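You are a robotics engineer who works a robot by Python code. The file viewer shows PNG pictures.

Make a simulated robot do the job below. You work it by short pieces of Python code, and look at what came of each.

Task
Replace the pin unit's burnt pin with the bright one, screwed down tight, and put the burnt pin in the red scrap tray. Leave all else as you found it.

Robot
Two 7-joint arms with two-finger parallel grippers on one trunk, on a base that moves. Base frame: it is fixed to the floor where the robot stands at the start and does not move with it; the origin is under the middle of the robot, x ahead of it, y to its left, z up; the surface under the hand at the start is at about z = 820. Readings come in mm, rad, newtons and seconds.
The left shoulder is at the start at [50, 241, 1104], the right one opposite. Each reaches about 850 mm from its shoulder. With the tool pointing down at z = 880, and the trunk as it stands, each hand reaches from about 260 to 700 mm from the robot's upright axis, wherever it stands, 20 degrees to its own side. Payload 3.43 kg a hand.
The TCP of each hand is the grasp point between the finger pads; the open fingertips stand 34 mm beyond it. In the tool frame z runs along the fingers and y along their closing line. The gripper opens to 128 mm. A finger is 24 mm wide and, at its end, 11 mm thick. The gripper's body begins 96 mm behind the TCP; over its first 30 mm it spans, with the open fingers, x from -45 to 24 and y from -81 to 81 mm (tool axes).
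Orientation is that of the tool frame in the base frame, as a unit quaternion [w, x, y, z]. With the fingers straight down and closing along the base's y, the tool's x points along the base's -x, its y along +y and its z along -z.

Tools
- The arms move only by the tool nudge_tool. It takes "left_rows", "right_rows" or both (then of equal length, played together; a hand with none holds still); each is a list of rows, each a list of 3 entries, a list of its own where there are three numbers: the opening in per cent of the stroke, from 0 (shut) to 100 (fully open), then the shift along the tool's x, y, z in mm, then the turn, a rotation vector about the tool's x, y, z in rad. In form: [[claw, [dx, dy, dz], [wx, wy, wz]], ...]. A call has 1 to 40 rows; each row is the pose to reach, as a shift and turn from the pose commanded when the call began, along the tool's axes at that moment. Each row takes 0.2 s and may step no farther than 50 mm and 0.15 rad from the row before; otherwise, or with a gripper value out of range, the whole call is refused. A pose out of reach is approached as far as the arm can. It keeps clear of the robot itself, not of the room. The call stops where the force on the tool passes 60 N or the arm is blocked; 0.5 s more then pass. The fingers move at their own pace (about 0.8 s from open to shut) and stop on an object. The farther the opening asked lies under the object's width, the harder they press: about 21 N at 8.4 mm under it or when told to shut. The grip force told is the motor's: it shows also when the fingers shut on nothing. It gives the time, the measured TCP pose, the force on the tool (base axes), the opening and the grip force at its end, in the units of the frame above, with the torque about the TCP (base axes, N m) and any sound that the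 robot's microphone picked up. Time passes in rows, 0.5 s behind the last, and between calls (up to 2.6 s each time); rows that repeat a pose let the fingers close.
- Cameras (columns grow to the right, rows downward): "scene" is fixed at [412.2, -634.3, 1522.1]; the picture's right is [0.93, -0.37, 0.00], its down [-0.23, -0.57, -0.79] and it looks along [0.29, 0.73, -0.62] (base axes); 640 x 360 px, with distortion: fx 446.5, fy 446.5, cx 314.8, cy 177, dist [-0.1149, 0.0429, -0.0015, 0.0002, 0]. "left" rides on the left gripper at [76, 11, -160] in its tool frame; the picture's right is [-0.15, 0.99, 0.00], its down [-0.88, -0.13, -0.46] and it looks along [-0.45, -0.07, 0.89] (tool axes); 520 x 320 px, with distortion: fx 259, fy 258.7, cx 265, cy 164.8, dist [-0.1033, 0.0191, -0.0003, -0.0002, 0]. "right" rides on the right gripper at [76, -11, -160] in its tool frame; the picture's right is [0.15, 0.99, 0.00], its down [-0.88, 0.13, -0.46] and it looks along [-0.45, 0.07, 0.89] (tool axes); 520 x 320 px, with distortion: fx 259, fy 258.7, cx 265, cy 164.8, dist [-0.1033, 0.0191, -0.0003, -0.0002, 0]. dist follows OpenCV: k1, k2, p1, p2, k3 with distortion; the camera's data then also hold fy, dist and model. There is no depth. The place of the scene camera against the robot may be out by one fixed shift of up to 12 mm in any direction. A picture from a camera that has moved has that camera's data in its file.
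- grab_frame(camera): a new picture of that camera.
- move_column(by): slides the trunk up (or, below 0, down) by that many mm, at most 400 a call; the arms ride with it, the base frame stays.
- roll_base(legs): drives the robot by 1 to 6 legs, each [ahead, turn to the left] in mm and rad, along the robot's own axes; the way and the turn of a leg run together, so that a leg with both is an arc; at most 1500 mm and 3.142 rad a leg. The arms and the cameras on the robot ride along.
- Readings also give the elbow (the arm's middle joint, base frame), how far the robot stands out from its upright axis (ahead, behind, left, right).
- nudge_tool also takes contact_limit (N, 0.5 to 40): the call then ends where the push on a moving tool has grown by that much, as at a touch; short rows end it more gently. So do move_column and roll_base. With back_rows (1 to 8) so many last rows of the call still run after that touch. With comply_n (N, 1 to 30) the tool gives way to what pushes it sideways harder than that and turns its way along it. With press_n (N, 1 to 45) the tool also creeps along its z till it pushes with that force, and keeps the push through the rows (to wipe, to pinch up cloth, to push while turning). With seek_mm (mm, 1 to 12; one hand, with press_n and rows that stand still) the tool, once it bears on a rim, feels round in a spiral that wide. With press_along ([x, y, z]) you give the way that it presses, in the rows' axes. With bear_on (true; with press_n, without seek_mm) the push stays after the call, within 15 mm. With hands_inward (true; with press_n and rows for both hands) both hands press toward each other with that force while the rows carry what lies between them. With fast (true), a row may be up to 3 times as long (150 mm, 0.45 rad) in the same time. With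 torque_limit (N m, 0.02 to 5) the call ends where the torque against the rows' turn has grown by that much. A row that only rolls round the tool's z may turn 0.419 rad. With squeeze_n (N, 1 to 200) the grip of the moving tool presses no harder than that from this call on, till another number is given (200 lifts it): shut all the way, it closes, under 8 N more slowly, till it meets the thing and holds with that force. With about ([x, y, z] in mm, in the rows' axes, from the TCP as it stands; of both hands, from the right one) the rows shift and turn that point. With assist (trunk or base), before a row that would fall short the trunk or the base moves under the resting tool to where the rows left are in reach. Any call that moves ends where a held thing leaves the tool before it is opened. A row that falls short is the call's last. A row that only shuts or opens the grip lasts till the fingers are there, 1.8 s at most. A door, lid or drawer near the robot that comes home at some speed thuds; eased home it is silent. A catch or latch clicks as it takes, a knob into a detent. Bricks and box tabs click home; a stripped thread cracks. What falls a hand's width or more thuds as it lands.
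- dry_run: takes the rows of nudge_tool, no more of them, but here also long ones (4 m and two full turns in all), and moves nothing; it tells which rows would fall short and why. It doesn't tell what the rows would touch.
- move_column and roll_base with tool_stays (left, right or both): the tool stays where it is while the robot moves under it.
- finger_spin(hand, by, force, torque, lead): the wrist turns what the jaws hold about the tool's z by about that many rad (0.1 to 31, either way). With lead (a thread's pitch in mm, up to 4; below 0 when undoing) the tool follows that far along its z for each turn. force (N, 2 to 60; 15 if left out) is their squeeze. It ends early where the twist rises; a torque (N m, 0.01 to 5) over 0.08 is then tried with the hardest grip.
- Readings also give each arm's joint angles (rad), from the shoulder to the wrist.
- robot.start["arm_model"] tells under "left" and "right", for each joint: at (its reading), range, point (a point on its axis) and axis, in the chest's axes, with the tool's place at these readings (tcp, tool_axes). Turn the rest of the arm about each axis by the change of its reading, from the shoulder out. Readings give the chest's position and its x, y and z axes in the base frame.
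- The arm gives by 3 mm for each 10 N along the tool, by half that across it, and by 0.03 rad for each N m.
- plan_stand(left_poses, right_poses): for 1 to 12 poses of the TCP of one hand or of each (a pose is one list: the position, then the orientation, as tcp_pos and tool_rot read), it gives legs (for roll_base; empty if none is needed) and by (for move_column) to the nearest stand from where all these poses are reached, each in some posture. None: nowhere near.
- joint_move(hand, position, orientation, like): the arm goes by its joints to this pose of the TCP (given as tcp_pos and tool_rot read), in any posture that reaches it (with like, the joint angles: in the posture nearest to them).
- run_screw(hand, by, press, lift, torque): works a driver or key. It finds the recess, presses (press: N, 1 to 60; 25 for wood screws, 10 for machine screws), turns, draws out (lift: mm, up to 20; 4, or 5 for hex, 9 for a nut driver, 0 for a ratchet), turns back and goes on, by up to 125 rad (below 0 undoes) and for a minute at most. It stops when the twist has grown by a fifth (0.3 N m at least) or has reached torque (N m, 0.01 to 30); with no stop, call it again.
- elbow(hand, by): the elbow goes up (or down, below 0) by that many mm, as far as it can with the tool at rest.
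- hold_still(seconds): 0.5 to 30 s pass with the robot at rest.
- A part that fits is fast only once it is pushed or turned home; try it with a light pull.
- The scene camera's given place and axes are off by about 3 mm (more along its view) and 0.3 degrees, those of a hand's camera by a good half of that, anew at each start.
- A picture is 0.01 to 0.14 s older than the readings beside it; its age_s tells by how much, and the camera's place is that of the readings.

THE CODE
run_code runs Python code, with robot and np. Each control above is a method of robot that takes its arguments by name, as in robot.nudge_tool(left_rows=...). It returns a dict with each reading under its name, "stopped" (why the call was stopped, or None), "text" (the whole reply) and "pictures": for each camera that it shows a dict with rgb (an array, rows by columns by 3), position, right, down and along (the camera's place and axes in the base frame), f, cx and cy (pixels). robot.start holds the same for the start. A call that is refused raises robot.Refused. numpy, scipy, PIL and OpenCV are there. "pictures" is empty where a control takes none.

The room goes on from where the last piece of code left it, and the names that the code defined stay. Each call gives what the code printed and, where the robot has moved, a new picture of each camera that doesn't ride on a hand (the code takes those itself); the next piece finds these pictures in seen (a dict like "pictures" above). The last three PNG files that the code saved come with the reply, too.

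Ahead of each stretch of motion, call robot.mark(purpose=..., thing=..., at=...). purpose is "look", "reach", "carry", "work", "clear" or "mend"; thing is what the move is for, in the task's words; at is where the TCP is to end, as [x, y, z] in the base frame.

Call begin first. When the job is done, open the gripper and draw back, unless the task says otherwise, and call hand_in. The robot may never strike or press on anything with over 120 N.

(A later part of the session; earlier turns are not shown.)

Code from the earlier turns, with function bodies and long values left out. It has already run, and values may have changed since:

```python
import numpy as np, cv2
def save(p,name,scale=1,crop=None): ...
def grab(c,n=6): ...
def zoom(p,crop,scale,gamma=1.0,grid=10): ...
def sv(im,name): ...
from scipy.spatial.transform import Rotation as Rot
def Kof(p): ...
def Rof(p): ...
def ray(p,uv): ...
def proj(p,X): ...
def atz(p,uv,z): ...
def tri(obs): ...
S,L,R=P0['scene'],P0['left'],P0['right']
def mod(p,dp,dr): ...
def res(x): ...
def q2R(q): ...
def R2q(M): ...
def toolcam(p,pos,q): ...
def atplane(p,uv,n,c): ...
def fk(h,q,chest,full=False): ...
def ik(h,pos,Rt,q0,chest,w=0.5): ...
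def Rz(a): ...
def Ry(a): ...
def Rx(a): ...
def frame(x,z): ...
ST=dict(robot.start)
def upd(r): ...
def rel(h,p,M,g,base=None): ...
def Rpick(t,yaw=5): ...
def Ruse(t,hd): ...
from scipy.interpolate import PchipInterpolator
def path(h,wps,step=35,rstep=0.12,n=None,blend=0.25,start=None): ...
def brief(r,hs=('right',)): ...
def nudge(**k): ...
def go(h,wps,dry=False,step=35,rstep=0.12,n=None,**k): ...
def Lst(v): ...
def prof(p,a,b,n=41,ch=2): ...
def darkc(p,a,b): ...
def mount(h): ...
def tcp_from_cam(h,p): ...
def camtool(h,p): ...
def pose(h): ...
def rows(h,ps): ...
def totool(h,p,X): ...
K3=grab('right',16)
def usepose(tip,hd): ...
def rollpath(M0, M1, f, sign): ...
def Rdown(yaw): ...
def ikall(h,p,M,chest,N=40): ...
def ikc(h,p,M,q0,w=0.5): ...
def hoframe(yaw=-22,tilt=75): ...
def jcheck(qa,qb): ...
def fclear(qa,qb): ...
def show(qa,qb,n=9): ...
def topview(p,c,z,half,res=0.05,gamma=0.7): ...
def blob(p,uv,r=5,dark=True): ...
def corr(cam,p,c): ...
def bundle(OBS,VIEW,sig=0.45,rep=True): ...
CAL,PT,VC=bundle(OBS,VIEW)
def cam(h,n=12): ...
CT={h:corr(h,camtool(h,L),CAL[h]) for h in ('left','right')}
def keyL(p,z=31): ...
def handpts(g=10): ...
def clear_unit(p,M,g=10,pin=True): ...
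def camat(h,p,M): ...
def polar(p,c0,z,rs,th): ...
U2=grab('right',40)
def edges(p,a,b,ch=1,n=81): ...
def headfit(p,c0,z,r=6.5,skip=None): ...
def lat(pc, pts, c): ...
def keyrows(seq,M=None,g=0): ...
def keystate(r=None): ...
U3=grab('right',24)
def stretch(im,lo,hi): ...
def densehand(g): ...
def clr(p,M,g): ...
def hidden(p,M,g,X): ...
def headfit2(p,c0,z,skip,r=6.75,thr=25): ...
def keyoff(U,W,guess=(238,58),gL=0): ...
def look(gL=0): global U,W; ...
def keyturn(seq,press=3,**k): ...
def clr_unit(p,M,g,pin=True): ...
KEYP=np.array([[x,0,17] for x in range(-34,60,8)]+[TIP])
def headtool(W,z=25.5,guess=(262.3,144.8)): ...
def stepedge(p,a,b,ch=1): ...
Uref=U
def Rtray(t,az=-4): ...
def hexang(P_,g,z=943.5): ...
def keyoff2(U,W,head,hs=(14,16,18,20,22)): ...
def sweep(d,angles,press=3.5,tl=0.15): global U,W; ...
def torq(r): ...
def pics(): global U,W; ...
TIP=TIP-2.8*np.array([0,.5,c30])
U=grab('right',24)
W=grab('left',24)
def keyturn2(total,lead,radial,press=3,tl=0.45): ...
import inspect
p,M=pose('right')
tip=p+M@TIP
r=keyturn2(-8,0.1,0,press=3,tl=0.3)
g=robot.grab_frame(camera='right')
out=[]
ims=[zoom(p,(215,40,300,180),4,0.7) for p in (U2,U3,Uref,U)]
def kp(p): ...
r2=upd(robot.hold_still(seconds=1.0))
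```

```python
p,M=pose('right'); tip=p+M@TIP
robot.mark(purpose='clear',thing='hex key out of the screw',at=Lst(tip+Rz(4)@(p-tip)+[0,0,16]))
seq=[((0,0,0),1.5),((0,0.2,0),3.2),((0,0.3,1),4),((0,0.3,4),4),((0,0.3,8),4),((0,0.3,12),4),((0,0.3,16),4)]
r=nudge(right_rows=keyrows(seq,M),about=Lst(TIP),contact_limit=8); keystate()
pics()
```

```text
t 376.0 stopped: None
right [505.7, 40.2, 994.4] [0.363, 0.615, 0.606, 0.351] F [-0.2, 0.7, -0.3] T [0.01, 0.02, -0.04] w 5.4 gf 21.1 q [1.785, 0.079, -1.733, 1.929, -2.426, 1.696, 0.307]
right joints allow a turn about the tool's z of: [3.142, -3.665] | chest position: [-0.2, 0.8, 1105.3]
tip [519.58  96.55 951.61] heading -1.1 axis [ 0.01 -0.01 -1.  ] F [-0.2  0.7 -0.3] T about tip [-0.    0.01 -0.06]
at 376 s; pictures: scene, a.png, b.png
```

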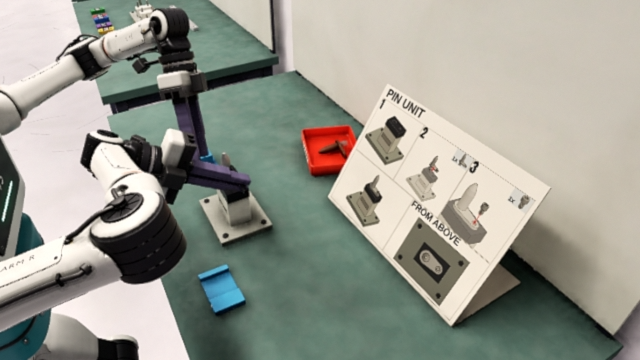

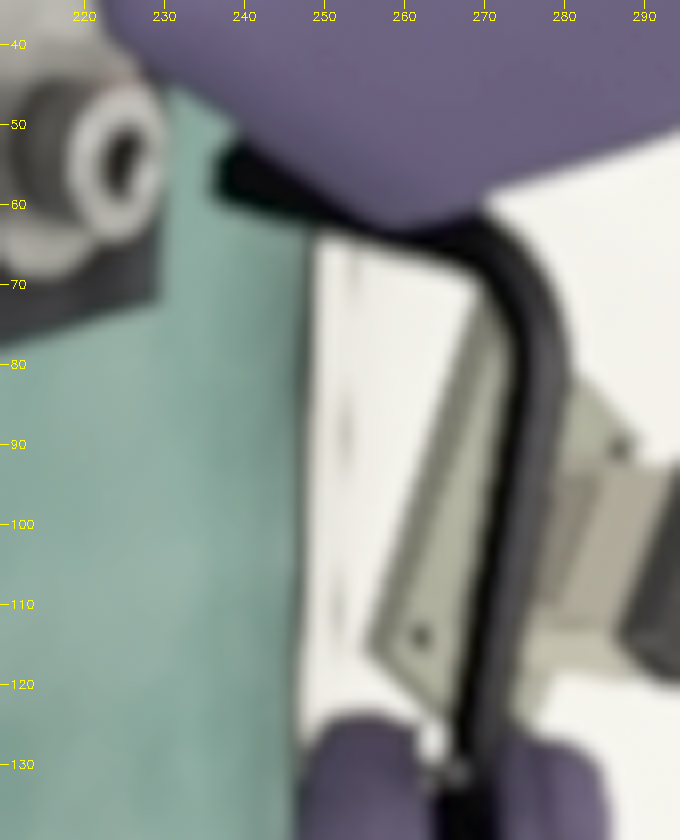

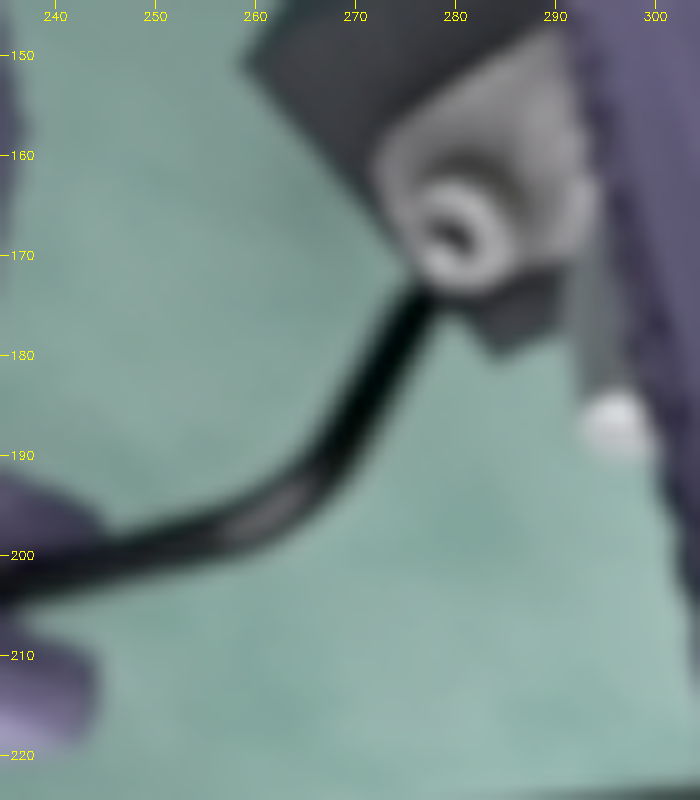

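```python
Ufin,Wfin=U,W
sv(np.vstack([zoom(U,(0,0,520,320),2,0.8,grid=0),zoom(W,(0,0,520,320),2,0.8,grid=0)]),'a.png')
sv(zoom(K3,(150,60,400,240),4,0.8),'b.png')
S2=grab('scene',8)
sv(np.hstack([zoom(S,(180,250,270,330),7,0.8),zoom(S2,(180,250,270,330),7,0.8)]),'c.png')
pR,MR=pose('right'); pL,ML=pose('left')
Mp=Rpick(23,4.7)
kgrip=np.array([412.0,-55,845.5])
pp=kgrip-Mp@np.array([0,0,16.5])
print('place TCP',pp,'corner',pp+Mp@[58.8,0,16.5],'tip',pp+Mp@TIP,'free end',pp+Mp@[-34,0,16.5])
for s in (1,-1):
    for t in (2.7,13.7): print(s,t,pp+Mp@[0,s*t,34])
above=pp+np.array([-8,0,45])
print(KEYP.shape, KEYP[:3])
print(ST['right_joint angles'],ST['left_joint angles'])
```

```text
place TCP [405.57 -55.53 860.69] corner [ 416.82 -113.6   845.5 ] tip [ 450.05 -110.87  844.76] free end [409.21 -21.11 845.5 ]
1 2.7 [416.34 -54.64 828.34]
1 13.7 [406.25 -55.47 824.04]
-1 2.7 [421.29 -54.24 830.45]
-1 13.7 [431.38 -53.41 834.74]
(13, 3) [[-34.   0.  17.]
 [-26.   0.  17.]
 [-18.   0.  17.]]
[1.785, 0.079, -1.733, 1.929, -2.426, 1.696, 0.307] [1.595, 0.82, -1.185, 1.703, -1.229, 1.613, -2.601]
at 376 s; pictures: a.png, b.png, c.png
```

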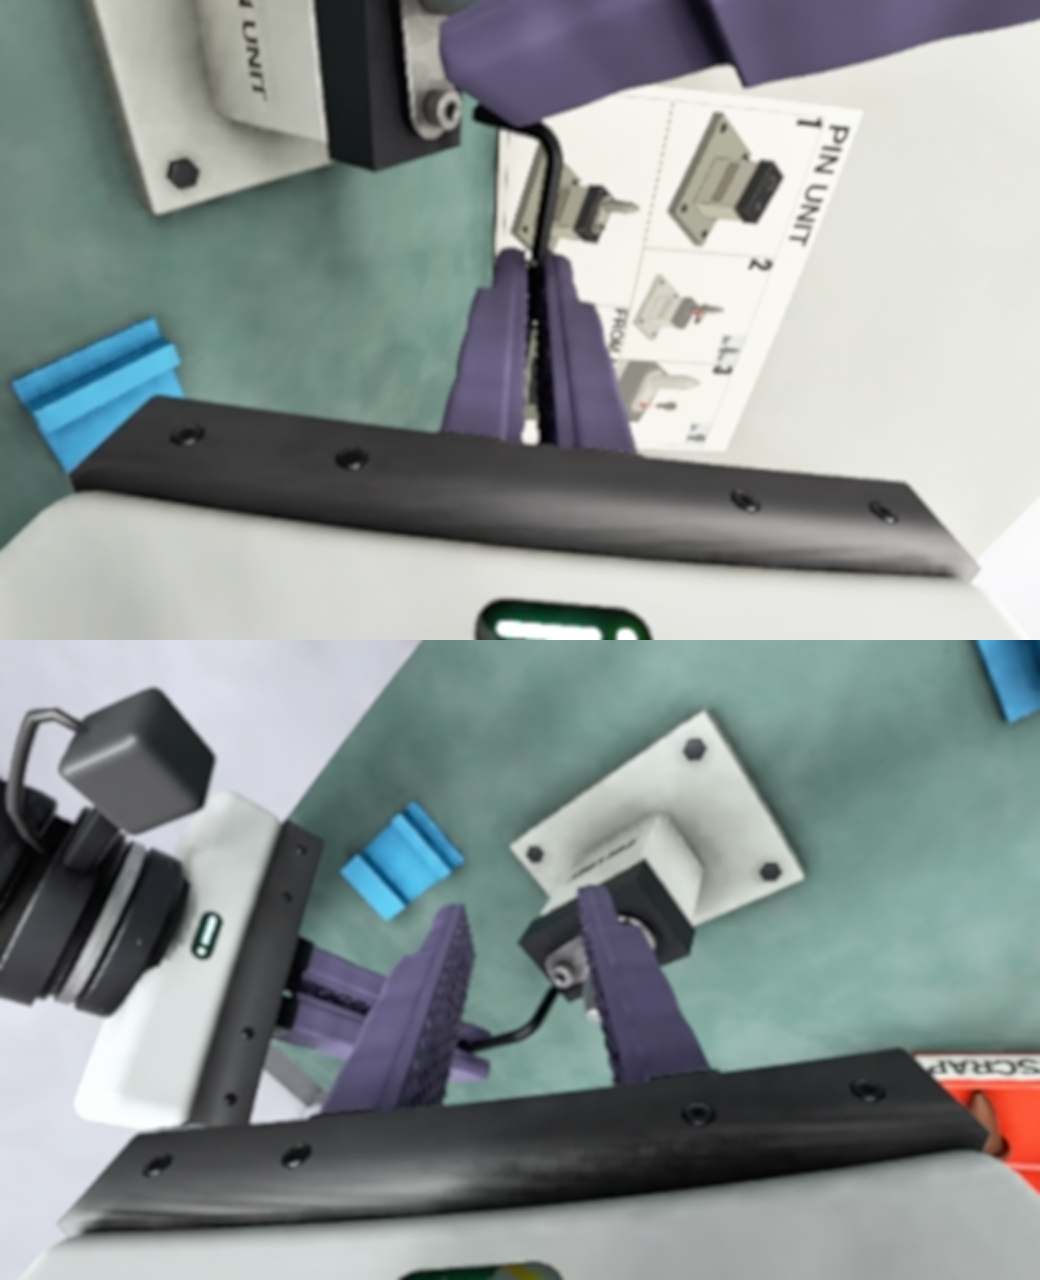

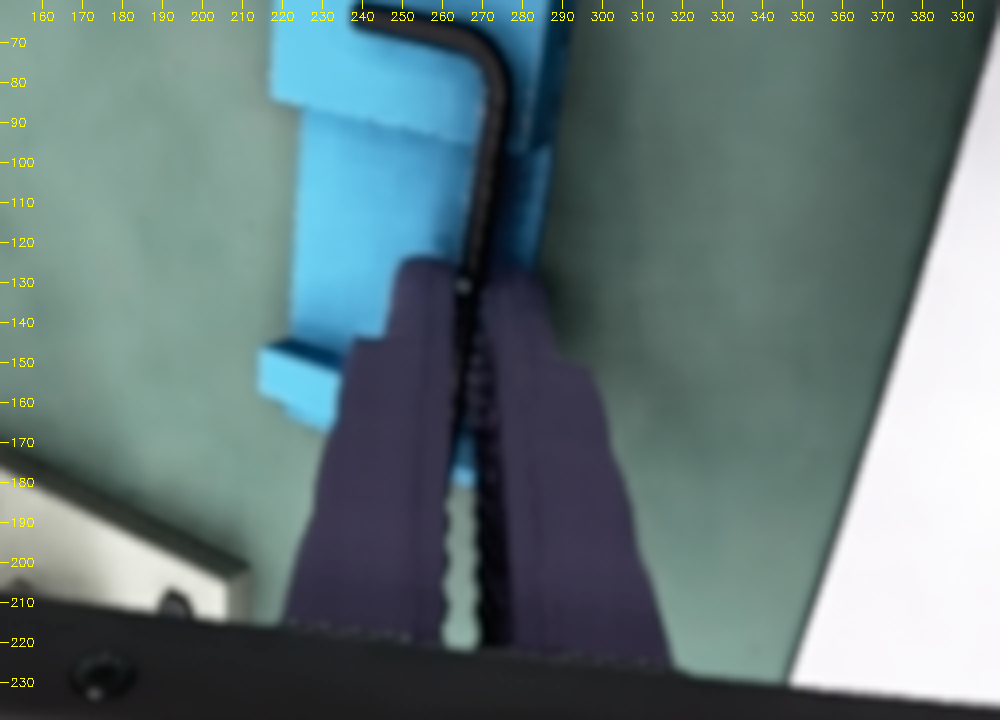

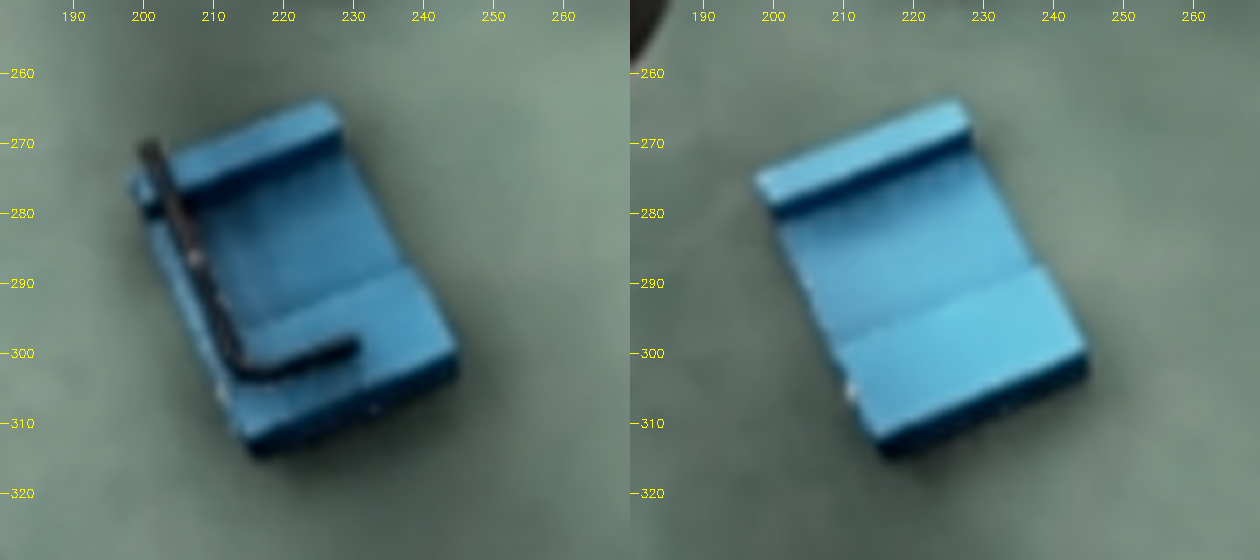

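```python
from scipy.spatial import cKDTree
Mp=Rpick(24,4.7)
kgrip=np.array([413.0,-55,846.0]); pp=kgrip-Mp@np.array([0,0,16.5]); above=pp+np.array([-4,0,36])
pR,MR=pose('right'); pL,ML=pose('left')
N=38
t=np.linspace(0,1,2001); v=np.minimum(1,np.minimum(t,1-t)/0.12); s=np.cumsum(v); s/=s[-1]
ss=np.interp(np.arange(1,N+1)/N,t,s); ss[-1]=1
pi=PchipInterpolator([0,0.12,0.3,0.65,1],np.array([pR,pR+[-10,-18,9],[465,-22,1005],[420,-52,965],above]))
fi=PchipInterpolator([0,0.1,0.5,1],[0,0.04,0.5,1])
PR=[(pi(x),rollpath(MR,Mp,float(fi(x)),-1),0) for x in ss]
Lend=np.array([400,270,1085.]); MLend=Rx(-10)@Rdown(-12)
PL=path('left',[(pL+[-12,22,24],ML,40),(Lend,MLend,80)],n=14)
PL=PL+[PL[-1]]*(N-len(PL))
rR=rows('right',PR); rL=rows('left',PL)
steps=[Rot.from_matrix(a[1].T@b[1]).magnitude() for a,b in zip(PR[:-1],PR[1:])]
print('max rot step',max(steps))
for i in range(0,N,2):
    p,M,_=PR[i]; q,Q,g=PL[i]
    A=np.vstack([p+densehand(4)@M.T,p+KEYP@M.T]); B=q+densehand(g)@Q.T
    K=p+KEYP@M.T; Qk=(K-[517,119,0])@Rz(7)
    dk=np.linalg.norm(np.c_[np.maximum(abs(Qk[:,0])-25,0),np.maximum(abs(Qk[:,1])-43,0),np.maximum(Qk[:,2]-943.5,0)],axis=1).min()
    print(i,Lst(p),'hands',round(cKDTree(A).query(B)[0].min()),'R-unit',clr_unit(p,M,4),'L-unit',clr_unit(q,Q,g),'key-unit',round(dk),'key zmin',round(K[:,2].min()))
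print(robot.dry_run(left_rows=rL,right_rows=rR)['text'])
```

```text
max rot step 0.1325500265982369
0 [506.9, 37.9, 993.7] hands 41 R-unit 40 L-unit 31 key-unit 8 key zmin 952
2 [505.4, 34.6, 996.3] hands 38 R-unit 44 L-unit 47 key-unit 10 key zmin 953
4 [501.1, 26.9, 1000.6] hands 41 R-unit 52 L-unit 72 key-unit 10 key zmin 954
6 [494.3, 15.9, 1002.9] hands 53 R-unit 62 L-unit 98 key-unit 10 key zmin 951
8 [483.7, 0.5, 1004.1] hands 80 R-unit 76 L-unit 116 key-unit 33 key zmin 945
10 [471.8, -14.9, 1004.9] hands 114 R-unit 88 L-unit 134 key-unit 60 key zmin 939
12 [461.8, -24.7, 1004.8] hands 150 R-unit 93 L-unit 147 key-unit 82 key zmin 935
14 [452.7, -32.1, 1001.7] hands 151 R-unit 99 L-unit 149 key-unit 105 key zmin 931
16 [443.9, -38.7, 995.7] hands 159 R-unit 107 L-unit 149 key-unit 124 key zmin 928
18 [435.6, -44.2, 987.7] hands 166 R-unit 113 L-unit 149 key-unit 130 key zmin 925
20 [428.4, -48.4, 978.7] hands 163 R-unit 115 L-unit 149 key-unit 126 key zmin 921
22 [422.4, -51.2, 969.5] hands 165 R-unit 112 L-unit 149 key-unit 121 key zmin 918
24 [417.9, -52.5, 960.6] hands 173 R-unit 103 L-unit 149 key-unit 117 key zmin 916
26 [413.7, -53.5, 950.8] hands 185 R-unit 92 L-unit 149 key-unit 116 key zmin 913
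28 [409.9, -54.3, 939.9] hands 200 R-unit 82 L-unit 149 key-unit 117 key zmin 908
30 [406.7, -54.9, 928.1] hands 216 R-unit 70 L-unit 149 key-unit 120 key zmin 901
32 [404.2, -55.3, 915.4] hands 217 R-unit 58 L-unit 149 key-unit 124 key zmin 893
34 [402.8, -55.5, 903.9] hands 218 R-unit 47 L-unit 149 key-unit 129 key zmin 884
36 [402.4, -55.5, 897.8] hands 213 R-unit 41 L-unit 149 key-unit 131 key zmin 880
right hand would fall short: row 36 (row 36: joint 4 at its end (1 is at the shoulder); short by 3.0 mm and 4.468 rad; another posture of the arm reaches the last pose; with assist the robot looks for a place from which the rows are in reach)
at 376 s; pictures: scene
```

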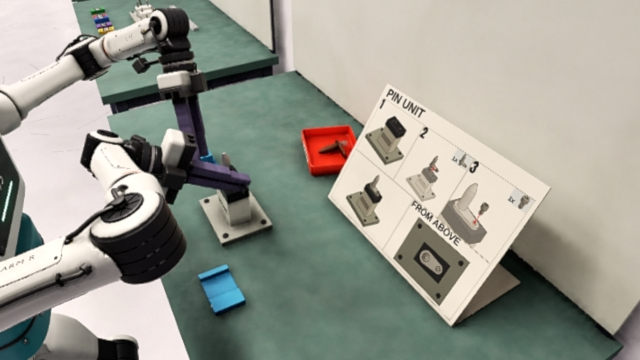

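```python
def unwrap(rw):
    out=[]; prev=np.zeros(3)
    for g,d,w in rw:
        w=np.array(w); n=np.linalg.norm(w)
        if n>1e-6:
            w2=w-2*np.pi*w/n
            if np.linalg.norm(w2-prev)<np.linalg.norm(w-prev): w=w2
        prev=w; out.append([g,d,[float(a) for a in w]])
    return out
pi=PchipInterpolator([0,0.12,0.3,0.65,1],np.array([pR,pR+[-11,-22,15],[463,-27,1012],[420,-52,965],above]))
PR=[(pi(x),rollpath(MR,Mp,float(fi(x)),-1),0) for x in ss]
rR=unwrap(rows('right',PR))
print([np.round(a[2],2).tolist() for a in rR[-6:]])
for i in range(0,12):
    p,M,_=PR[i]; q,Q,g=PL[i]
    A=np.vstack([p+densehand(4)@M.T,p+KEYP@M.T]); B=q+densehand(g)@Q.T
    K=p+KEYP@M.T; Qk=(K-[517,119,0])@Rz(7)
    dk=np.linalg.norm(np.c_[np.maximum(abs(Qk[:,0])-25,0),np.maximum(abs(Qk[:,1])-43,0),np.maximum(Qk[:,2]-943.5,0)],axis=1).min()
    print(i,'hands',round(cKDTree(A).query(B)[0].min()),'key-unit',round(dk),end=' | ')
print()
print(robot.dry_run(left_rows=rL,right_rows=rR)['text'])
print(robot.dry_run(right_rows=unwrap(rows('right',PR+[(pp,Mp,0)])))['text'])
```

```text
[[0.0, 0.87, -2.85], [-0.04, 0.92, -2.92], [-0.07, 0.96, -2.98], [-0.1, 0.99, -3.02], [-0.11, 1.0, -3.04], [-0.12, 1.01, -3.05]]
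0 hands 41 key-unit 9 | 1 hands 40 key-unit 10 | 2 hands 39 key-unit 12 | 3 hands 42 key-unit 14 | 4 hands 45 key-unit 15 | 5 hands 50 key-unit 16 | 6 hands 58 key-unit 17 | 7 hands 71 key-unit 26 | 8 hands 87 key-unit 39 | 9 hands 103 key-unit 56 | 10 hands 121 key-unit 68 | 11 hands 140 key-unit 78 | 
every row is in reach
every row is in reach
at 376 s; pictures: scene
```

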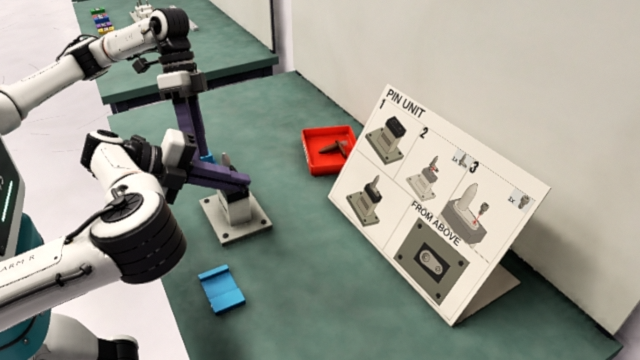

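```python
robot.mark(purpose='carry',thing='hex key back to its rack',at=Lst(above))
r=nudge(left_rows=rL,right_rows=rR)
K4=grab('right',8); W=grab('left',8)
sv(zoom(K4,(150,30,400,240),4,0.8),'a.png'); sv(zoom(W,(0,0,520,320),2,0.8,grid=0),'b.png')
```

```text
t 384.0 stopped: None
left [401.6, 271.4, 1085.2] [0.01, 0.105, 0.991, -0.088] F [0.8, -0.6, -1.2] T [-0.03, -0.02, -0.02] w 102.2 gf 0.1 q [1.871, 1.021, -1.251, 1.775, -1.141, 1.953, -2.435]
right [403.0, -55.2, 897.3] [-0.151, 0.72, -0.663, 0.14] F [-0.3, 0.7, 0.3] T [0.0, 0.0, 0.02] w 5.4 gf 21.2 q [2.051, 0.375, -1.988, 2.194, -1.765, 1.183, -2.946]
left joints allow a turn about the tool's z of: [0.524, -5.585] | right joints allow a turn about the tool's z of: [6.283, 0.0] | chest position: [0.5, 0.6, 1104.1]
at 384 s; pictures: scene, a.png, b.png
```

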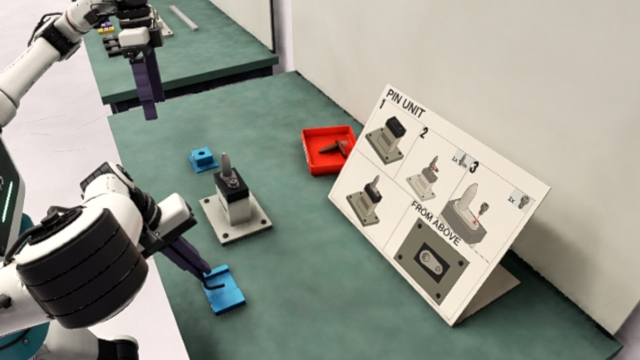

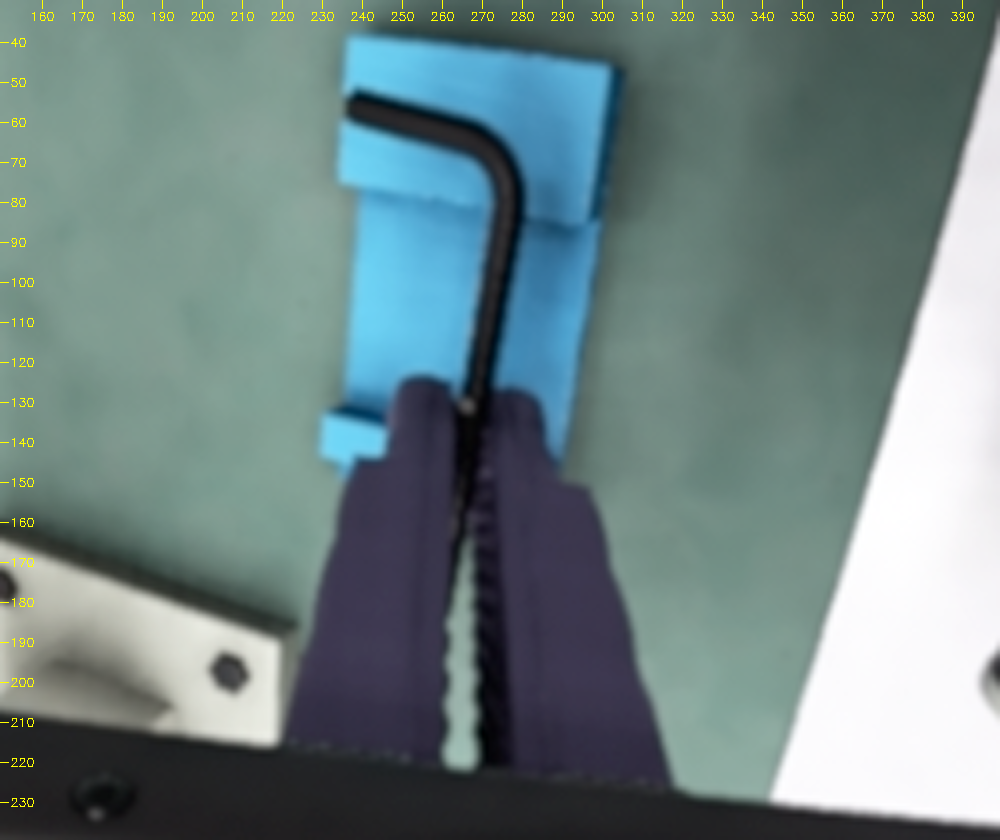

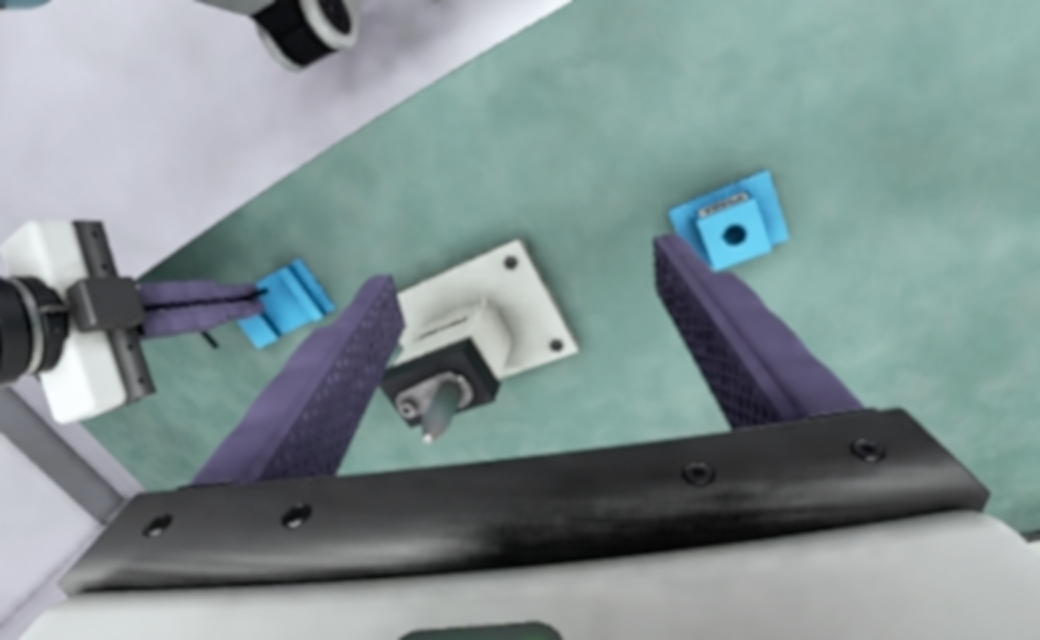

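```python
K4c=corr('right',K4,CAL['right']); K3c=corr('right',K3,CAL['right'])
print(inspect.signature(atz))
for nm,uv in (('wide far-out',(236.5,38)),('wide near-out',(302.5,45.5)),('wide far-in',(234,75)),('wide near-in',(295.5,86)),('narrow far-in',(230,132.5)),('narrow far-out',(229,143))):
    print(nm,atz(K4c,uv,833.5))
print('floor near edge',atz(K4c,(298.5,90),823.5),atz(K4c,(290.5,140),823.5))
print('orig key',atz(K3c,(237.5,63),836.5),atz(K3c,(273,85),836.5),atz(K3c,(266.5,125),836.5))
p,M=pose('right'); print(p, M, Rot.from_matrix(M.T@Mp).as_rotvec())
print('planned',pp,'corner',pp+Mp@[58.8,0,16.5],'tip',pp+Mp@TIP,'free',pp+Mp@[-34,0,16.5])
for x in (-12,12):
  for y in (13.7,-13.7): print(pp+Mp@[x,y,34])
```

```text
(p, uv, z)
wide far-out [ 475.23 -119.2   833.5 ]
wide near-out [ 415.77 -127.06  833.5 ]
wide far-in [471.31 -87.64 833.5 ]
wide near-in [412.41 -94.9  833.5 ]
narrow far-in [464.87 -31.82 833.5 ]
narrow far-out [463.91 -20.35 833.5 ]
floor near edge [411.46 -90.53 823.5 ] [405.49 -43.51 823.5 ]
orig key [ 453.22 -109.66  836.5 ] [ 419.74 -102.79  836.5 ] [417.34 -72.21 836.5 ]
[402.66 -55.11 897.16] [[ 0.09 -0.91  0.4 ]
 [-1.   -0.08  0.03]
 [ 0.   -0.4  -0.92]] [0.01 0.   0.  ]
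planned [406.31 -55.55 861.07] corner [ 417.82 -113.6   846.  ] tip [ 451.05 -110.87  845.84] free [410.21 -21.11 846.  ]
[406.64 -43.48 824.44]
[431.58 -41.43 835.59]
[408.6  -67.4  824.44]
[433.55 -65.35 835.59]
at 384 s; pictures: none, as the robot has not moved
```

```python
p,M=pose('right')
tgt=pp+np.array([0,0.3,-2.0])
robot.mark(purpose='carry',thing='hex key back to its rack',at=Lst(tgt))
fr=[0.06,0.18,0.31,0.44,0.57,0.69,0.79,0.86,0.91,0.945,0.975,1.0]
ps=[(p+(tgt-p)*f,M,0) for f in fr]
r=nudge(right_rows=rows('right',ps),contact_limit=3)
K5=grab('right',8); S3=grab('scene',6); W=grab('left',6)
sv(zoom(K5,(190,20,330,200),5,0.8),'a.png'); sv(zoom(S3,(170,240,270,330),8,0.8),'b.png'); sv(zoom(W,(90,110,190,190),8,0.8),'c.png')
```

```text
t 386.6 stopped: None
right [405.7, -54.0, 859.4] [-0.152, 0.719, -0.663, 0.139] F [-0.1, -0.7, 1.5] T [0.02, -0.02, 0.04] w 5.4 gf 20.9 q [1.97, 0.346, -2.051, 2.178, -1.885, 1.154, -2.889]
right joints allow a turn about the tool's z of: [6.283, -0.175] | chest position: [0.4, 0.6, 1104.1]
at 387 s; pictures: scene, a.png, b.png, c.png
```

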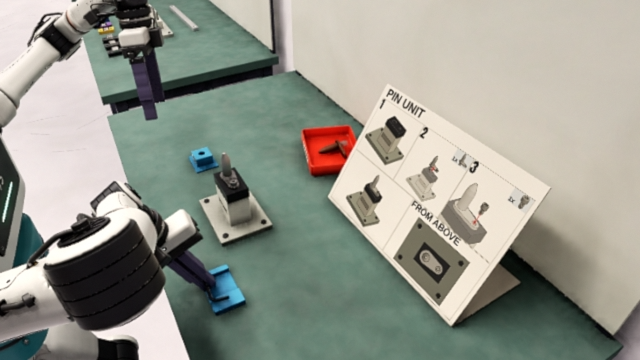

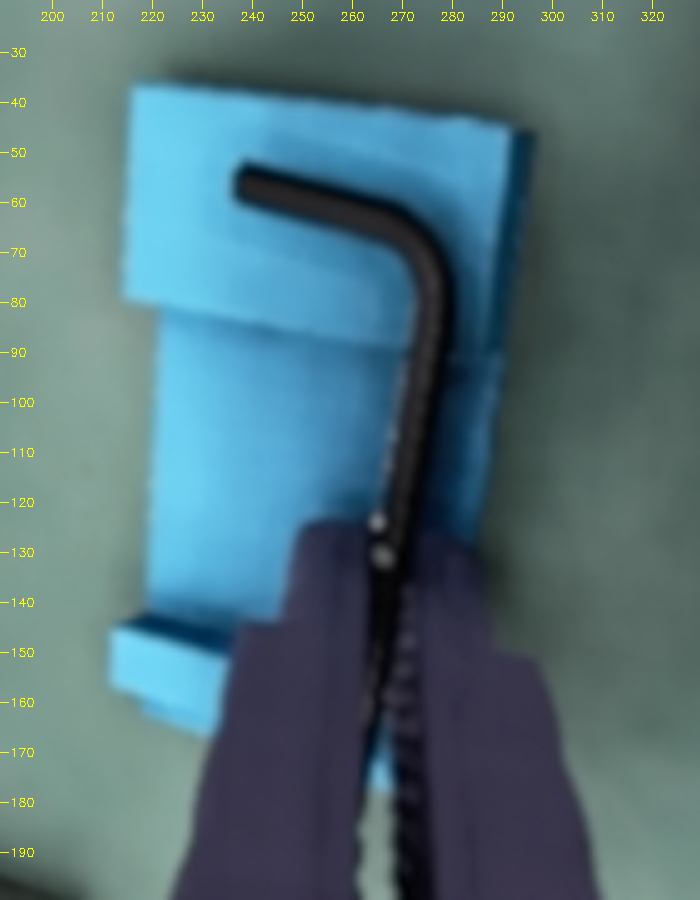

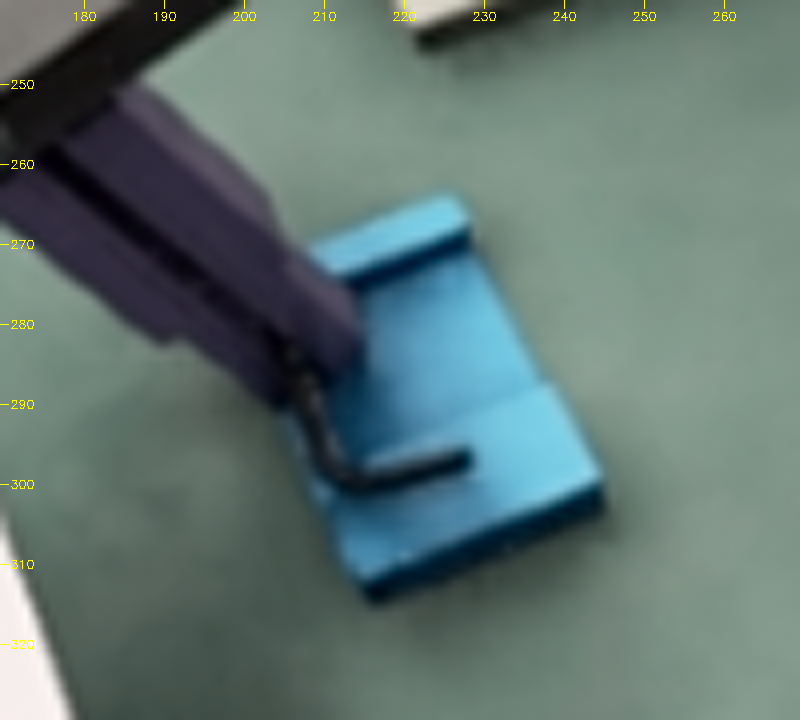

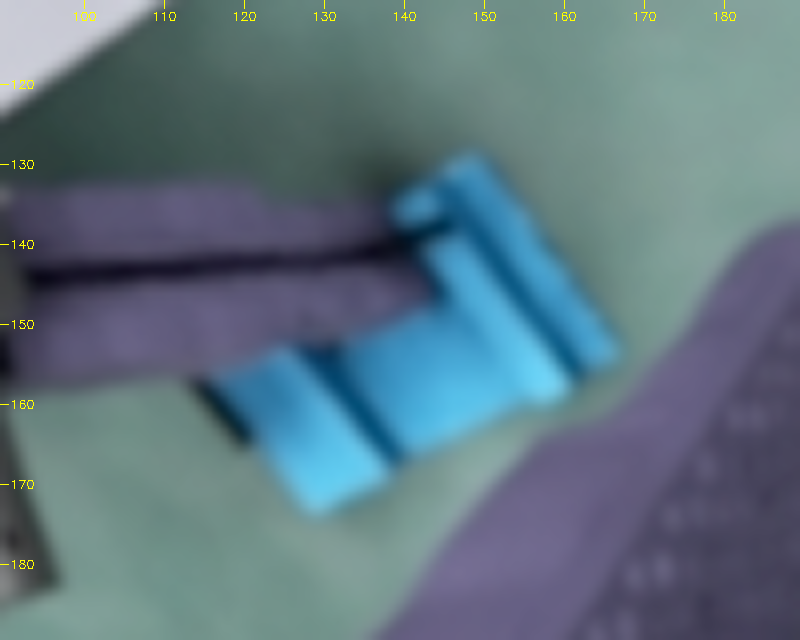

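```python
p,M=pose('right')
robot.mark(purpose='clear',thing='hex key on its rack',at=Lst(p+[0,0,1.5]))
ps=[(p+[0,0,0.5],M,7.5),(p+[0,0,1.0],M,9),(p+[0,0,1.5],M,10.5),(p+[0,0,1.5],M,11)]
r=nudge(right_rows=rows('right',ps))
K6=grab('right',8); S3=grab('scene',6)
sv(zoom(K6,(190,20,330,200),5,0.8),'a.png'); sv(zoom(S3,(170,240,270,330),8,0.8),'b.png')
```

```text
t 388.2 stopped: None
right [406.2, -55.2, 861.1] [-0.152, 0.719, -0.663, 0.139] F [-0.5, -0.7, -0.3] T [0.0, -0.01, -0.02] w 13.6 gf 0.1 q [1.972, 0.347, -2.049, 2.18, -1.881, 1.155, -2.889]
right joints allow a turn about the tool's z of: [6.283, -0.175] | chest position: [0.5, 0.6, 1104.1]
at 388 s; pictures: scene, a.png, b.png
```

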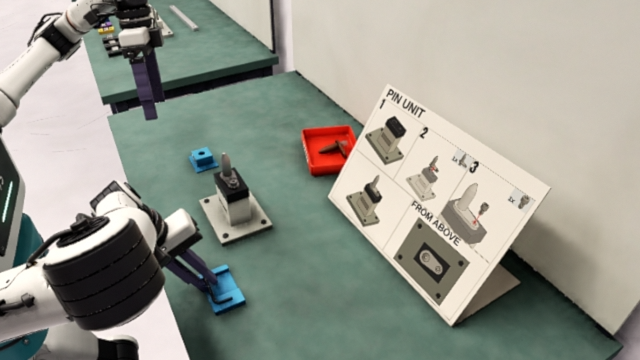

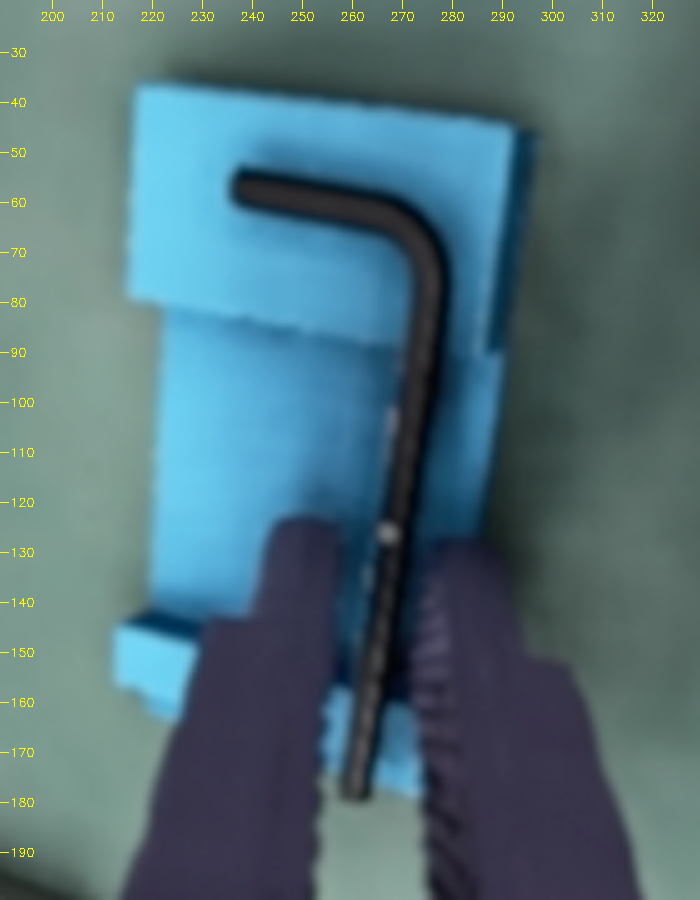

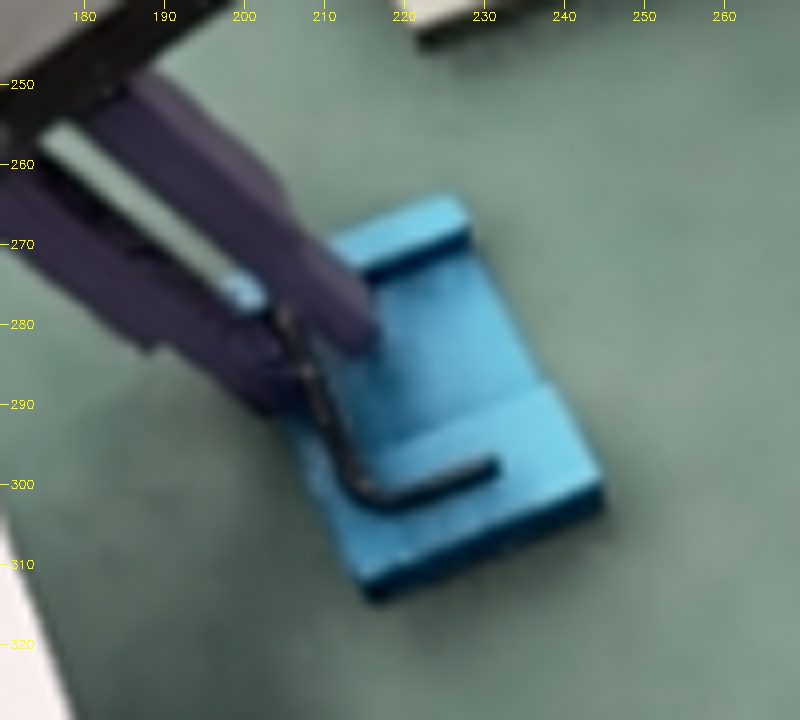

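```python
p,M=pose('right')
endp=np.array([380,-120,1020.]); Mend=Rpick(20,12)
wps=[(p-M[:,2]*18,M,13),(p-M[:,2]*50,M,30),(endp,Mend,80)]
ps=path('right',wps,step=25,n=12)
print([ (Lst(a[0]),round(a[2])) for a in ps])
rw=rows('right',ps)
d=robot.dry_run(right_rows=rw)['text']; print(d)
if 'every row' in d:
    robot.mark(purpose='clear',thing='hex key on its rack',at=Lst(endp))
    r=nudge(right_rows=rw)
    SE=grab('scene',10); W=grab('left',10); K7=grab('right',10)
    sv(np.vstack([zoom(S,(160,110,400,330),4,0.85,grid=0)[:,:],zoom(SE,(160,110,400,330),4,0.85,grid=0)]),'a.png')
    sv(np.hstack([zoom(S,(205,140,260,215),10,0.8),zoom(SE,(205,140,260,215),10,0.8)]),'b.png')
    sv(np.hstack([zoom(W,(180,160,260,230),8,0.8),cv2.resize(zoom(K7,(100,0,420,280),2,0.8,grid=0),(640,560))]),'c.png')
```

```text
[([404.4, -54.3, 864.7], 11), ([399.9, -54.7, 875.2], 13), ([391.5, -55.2, 891.7], 21), ([385.7, -56.0, 909.0], 31), ([384.1, -58.7, 925.9], 38), ([382.7, -64.0, 942.7], 45), ([381.6, -71.8, 959.3], 53), ([380.9, -81.9, 975.8], 60), ([380.3, -94.1, 992.1], 67), ([380.1, -107.5, 1007.4], 74), ([380.0, -116.8, 1016.9], 79), ([380.0, -120.0, 1020.0], 80)]
right hand would fall short: row 7, 8, 9, 10, 11, 12 (row 7: joint 7 at its end (1 is at the shoulder); short by 18.0 mm and 0.052 rad; another posture of the arm reaches the last pose; with assist the robot looks for a place from which the rows are in reach)
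at 388 s; pictures: scene
```

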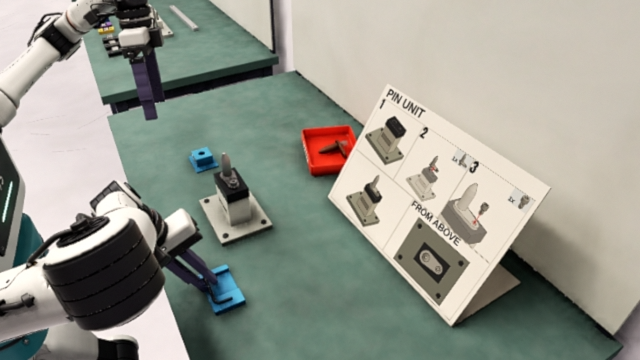

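```python
p,M=pose('right')
endp=np.array([385,-110,1010.]); Mend=M@Rz(35)
wps=[(p-M[:,2]*18,M,13),(p-M[:,2]*50,M@Rz(5),30),(endp,Mend,80)]
ps=path('right',wps,step=25,n=12)
rw=rows('right',ps)
d=robot.dry_run(right_rows=rw)['text']; print(d)
if 'every row' in d:
    robot.mark(purpose='clear',thing='hex key on its rack',at=Lst(endp))
    r=nudge(right_rows=rw)
    SE=grab('scene',10); W=grab('left',10); K7=grab('right',10)
    sv(np.hstack([zoom(S,(160,110,400,330),3,0.85,grid=0),zoom(SE,(160,110,400,330),3,0.85,grid=0)]),'a.png')
    sv(np.hstack([zoom(S,(205,140,260,215),10,0.8),zoom(SE,(205,140,260,215),10,0.8)]),'b.png')
    sv(np.hstack([zoom(W,(180,160,260,230),8,0.8),zoom(K7,(100,0,420,280),2,0.8,grid=0)]),'c.png')
```

```text
every row is in reach
t 391.6 stopped: None
right [383.9, -109.3, 1008.4] [0.189, -0.488, 0.848, -0.087] F [0.0, -0.5, 0.3] T [-0.01, 0.0, 0.03] w 102.9 gf 0.1 q [2.274, 0.651, -1.813, 2.267, -1.436, 1.34, -2.604]
right joints allow a turn about the tool's z of: [5.934, -0.349] | chest position: [0.5, 0.6, 1104.5]
at 392 s; pictures: scene, a.png, b.png, c.png
```

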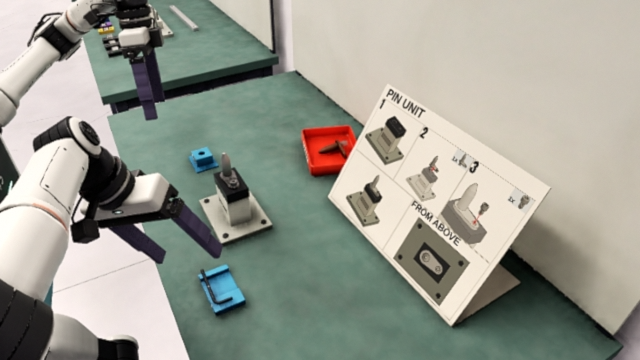

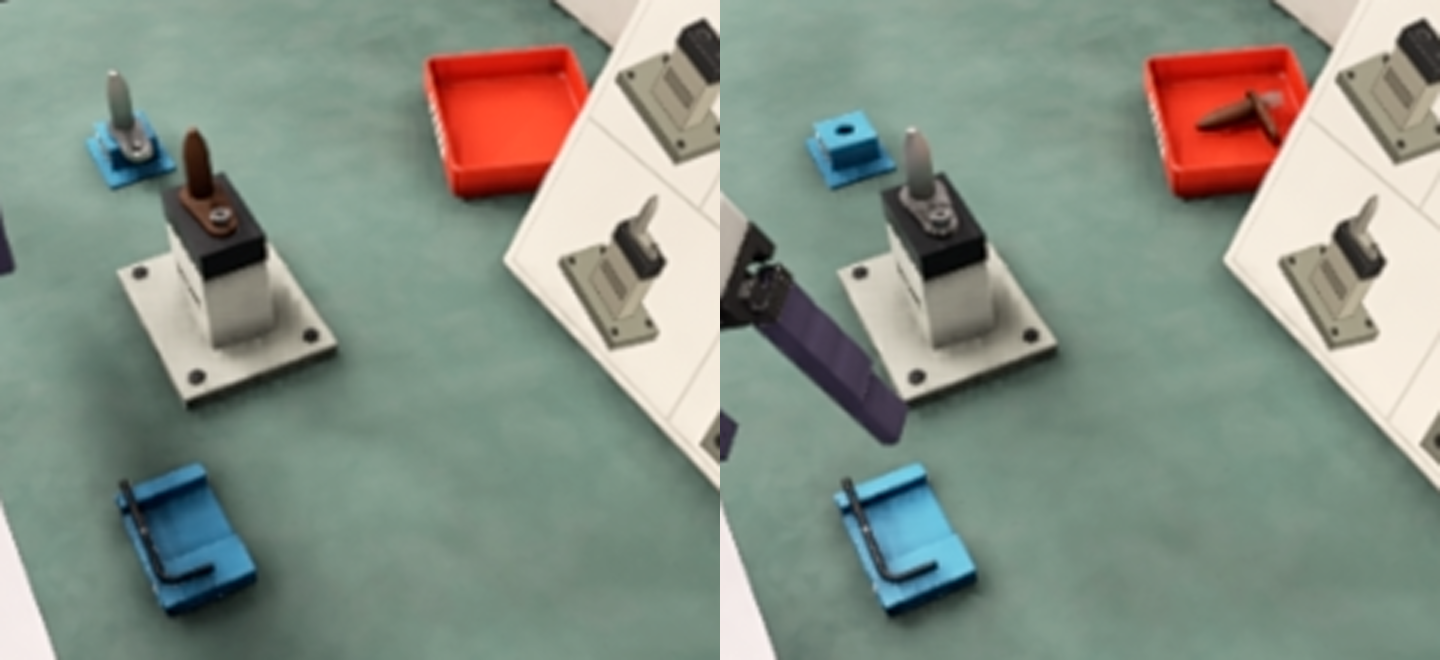

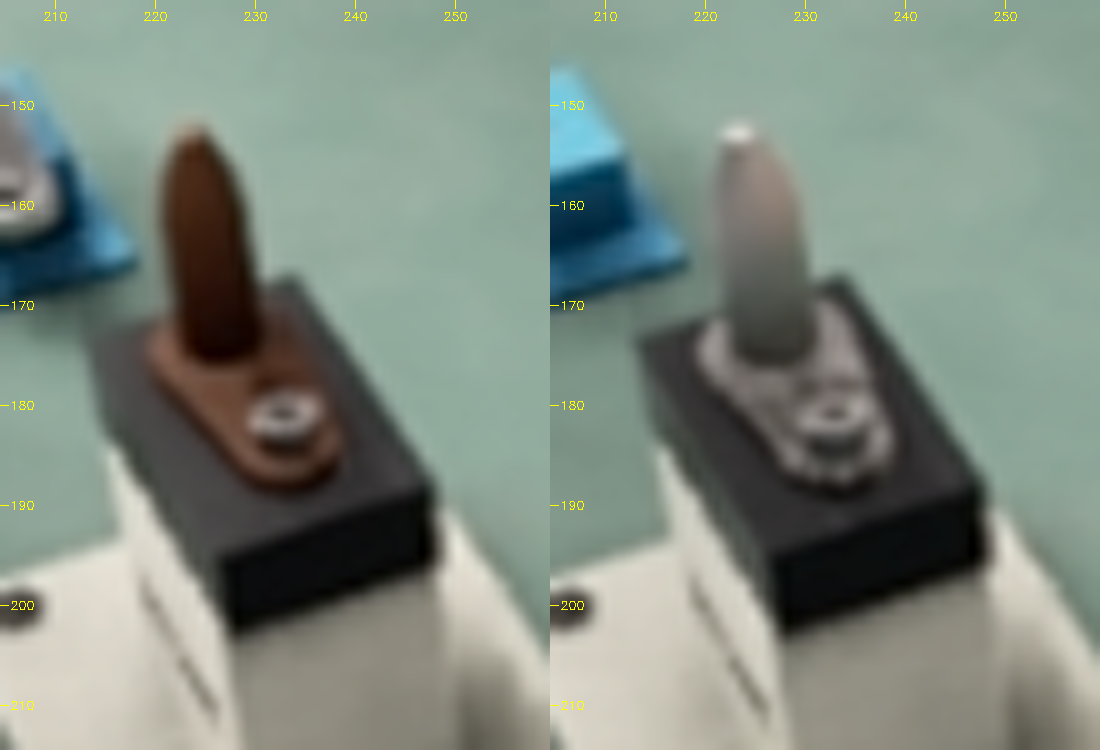

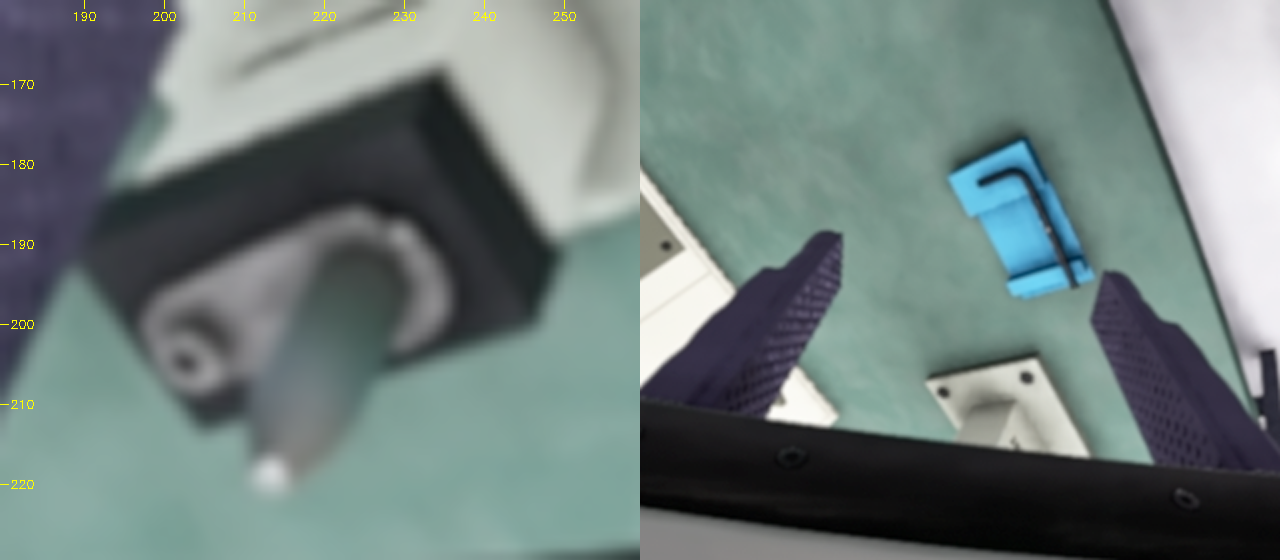

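Request:
hand_in()

```text
Handed in.
```

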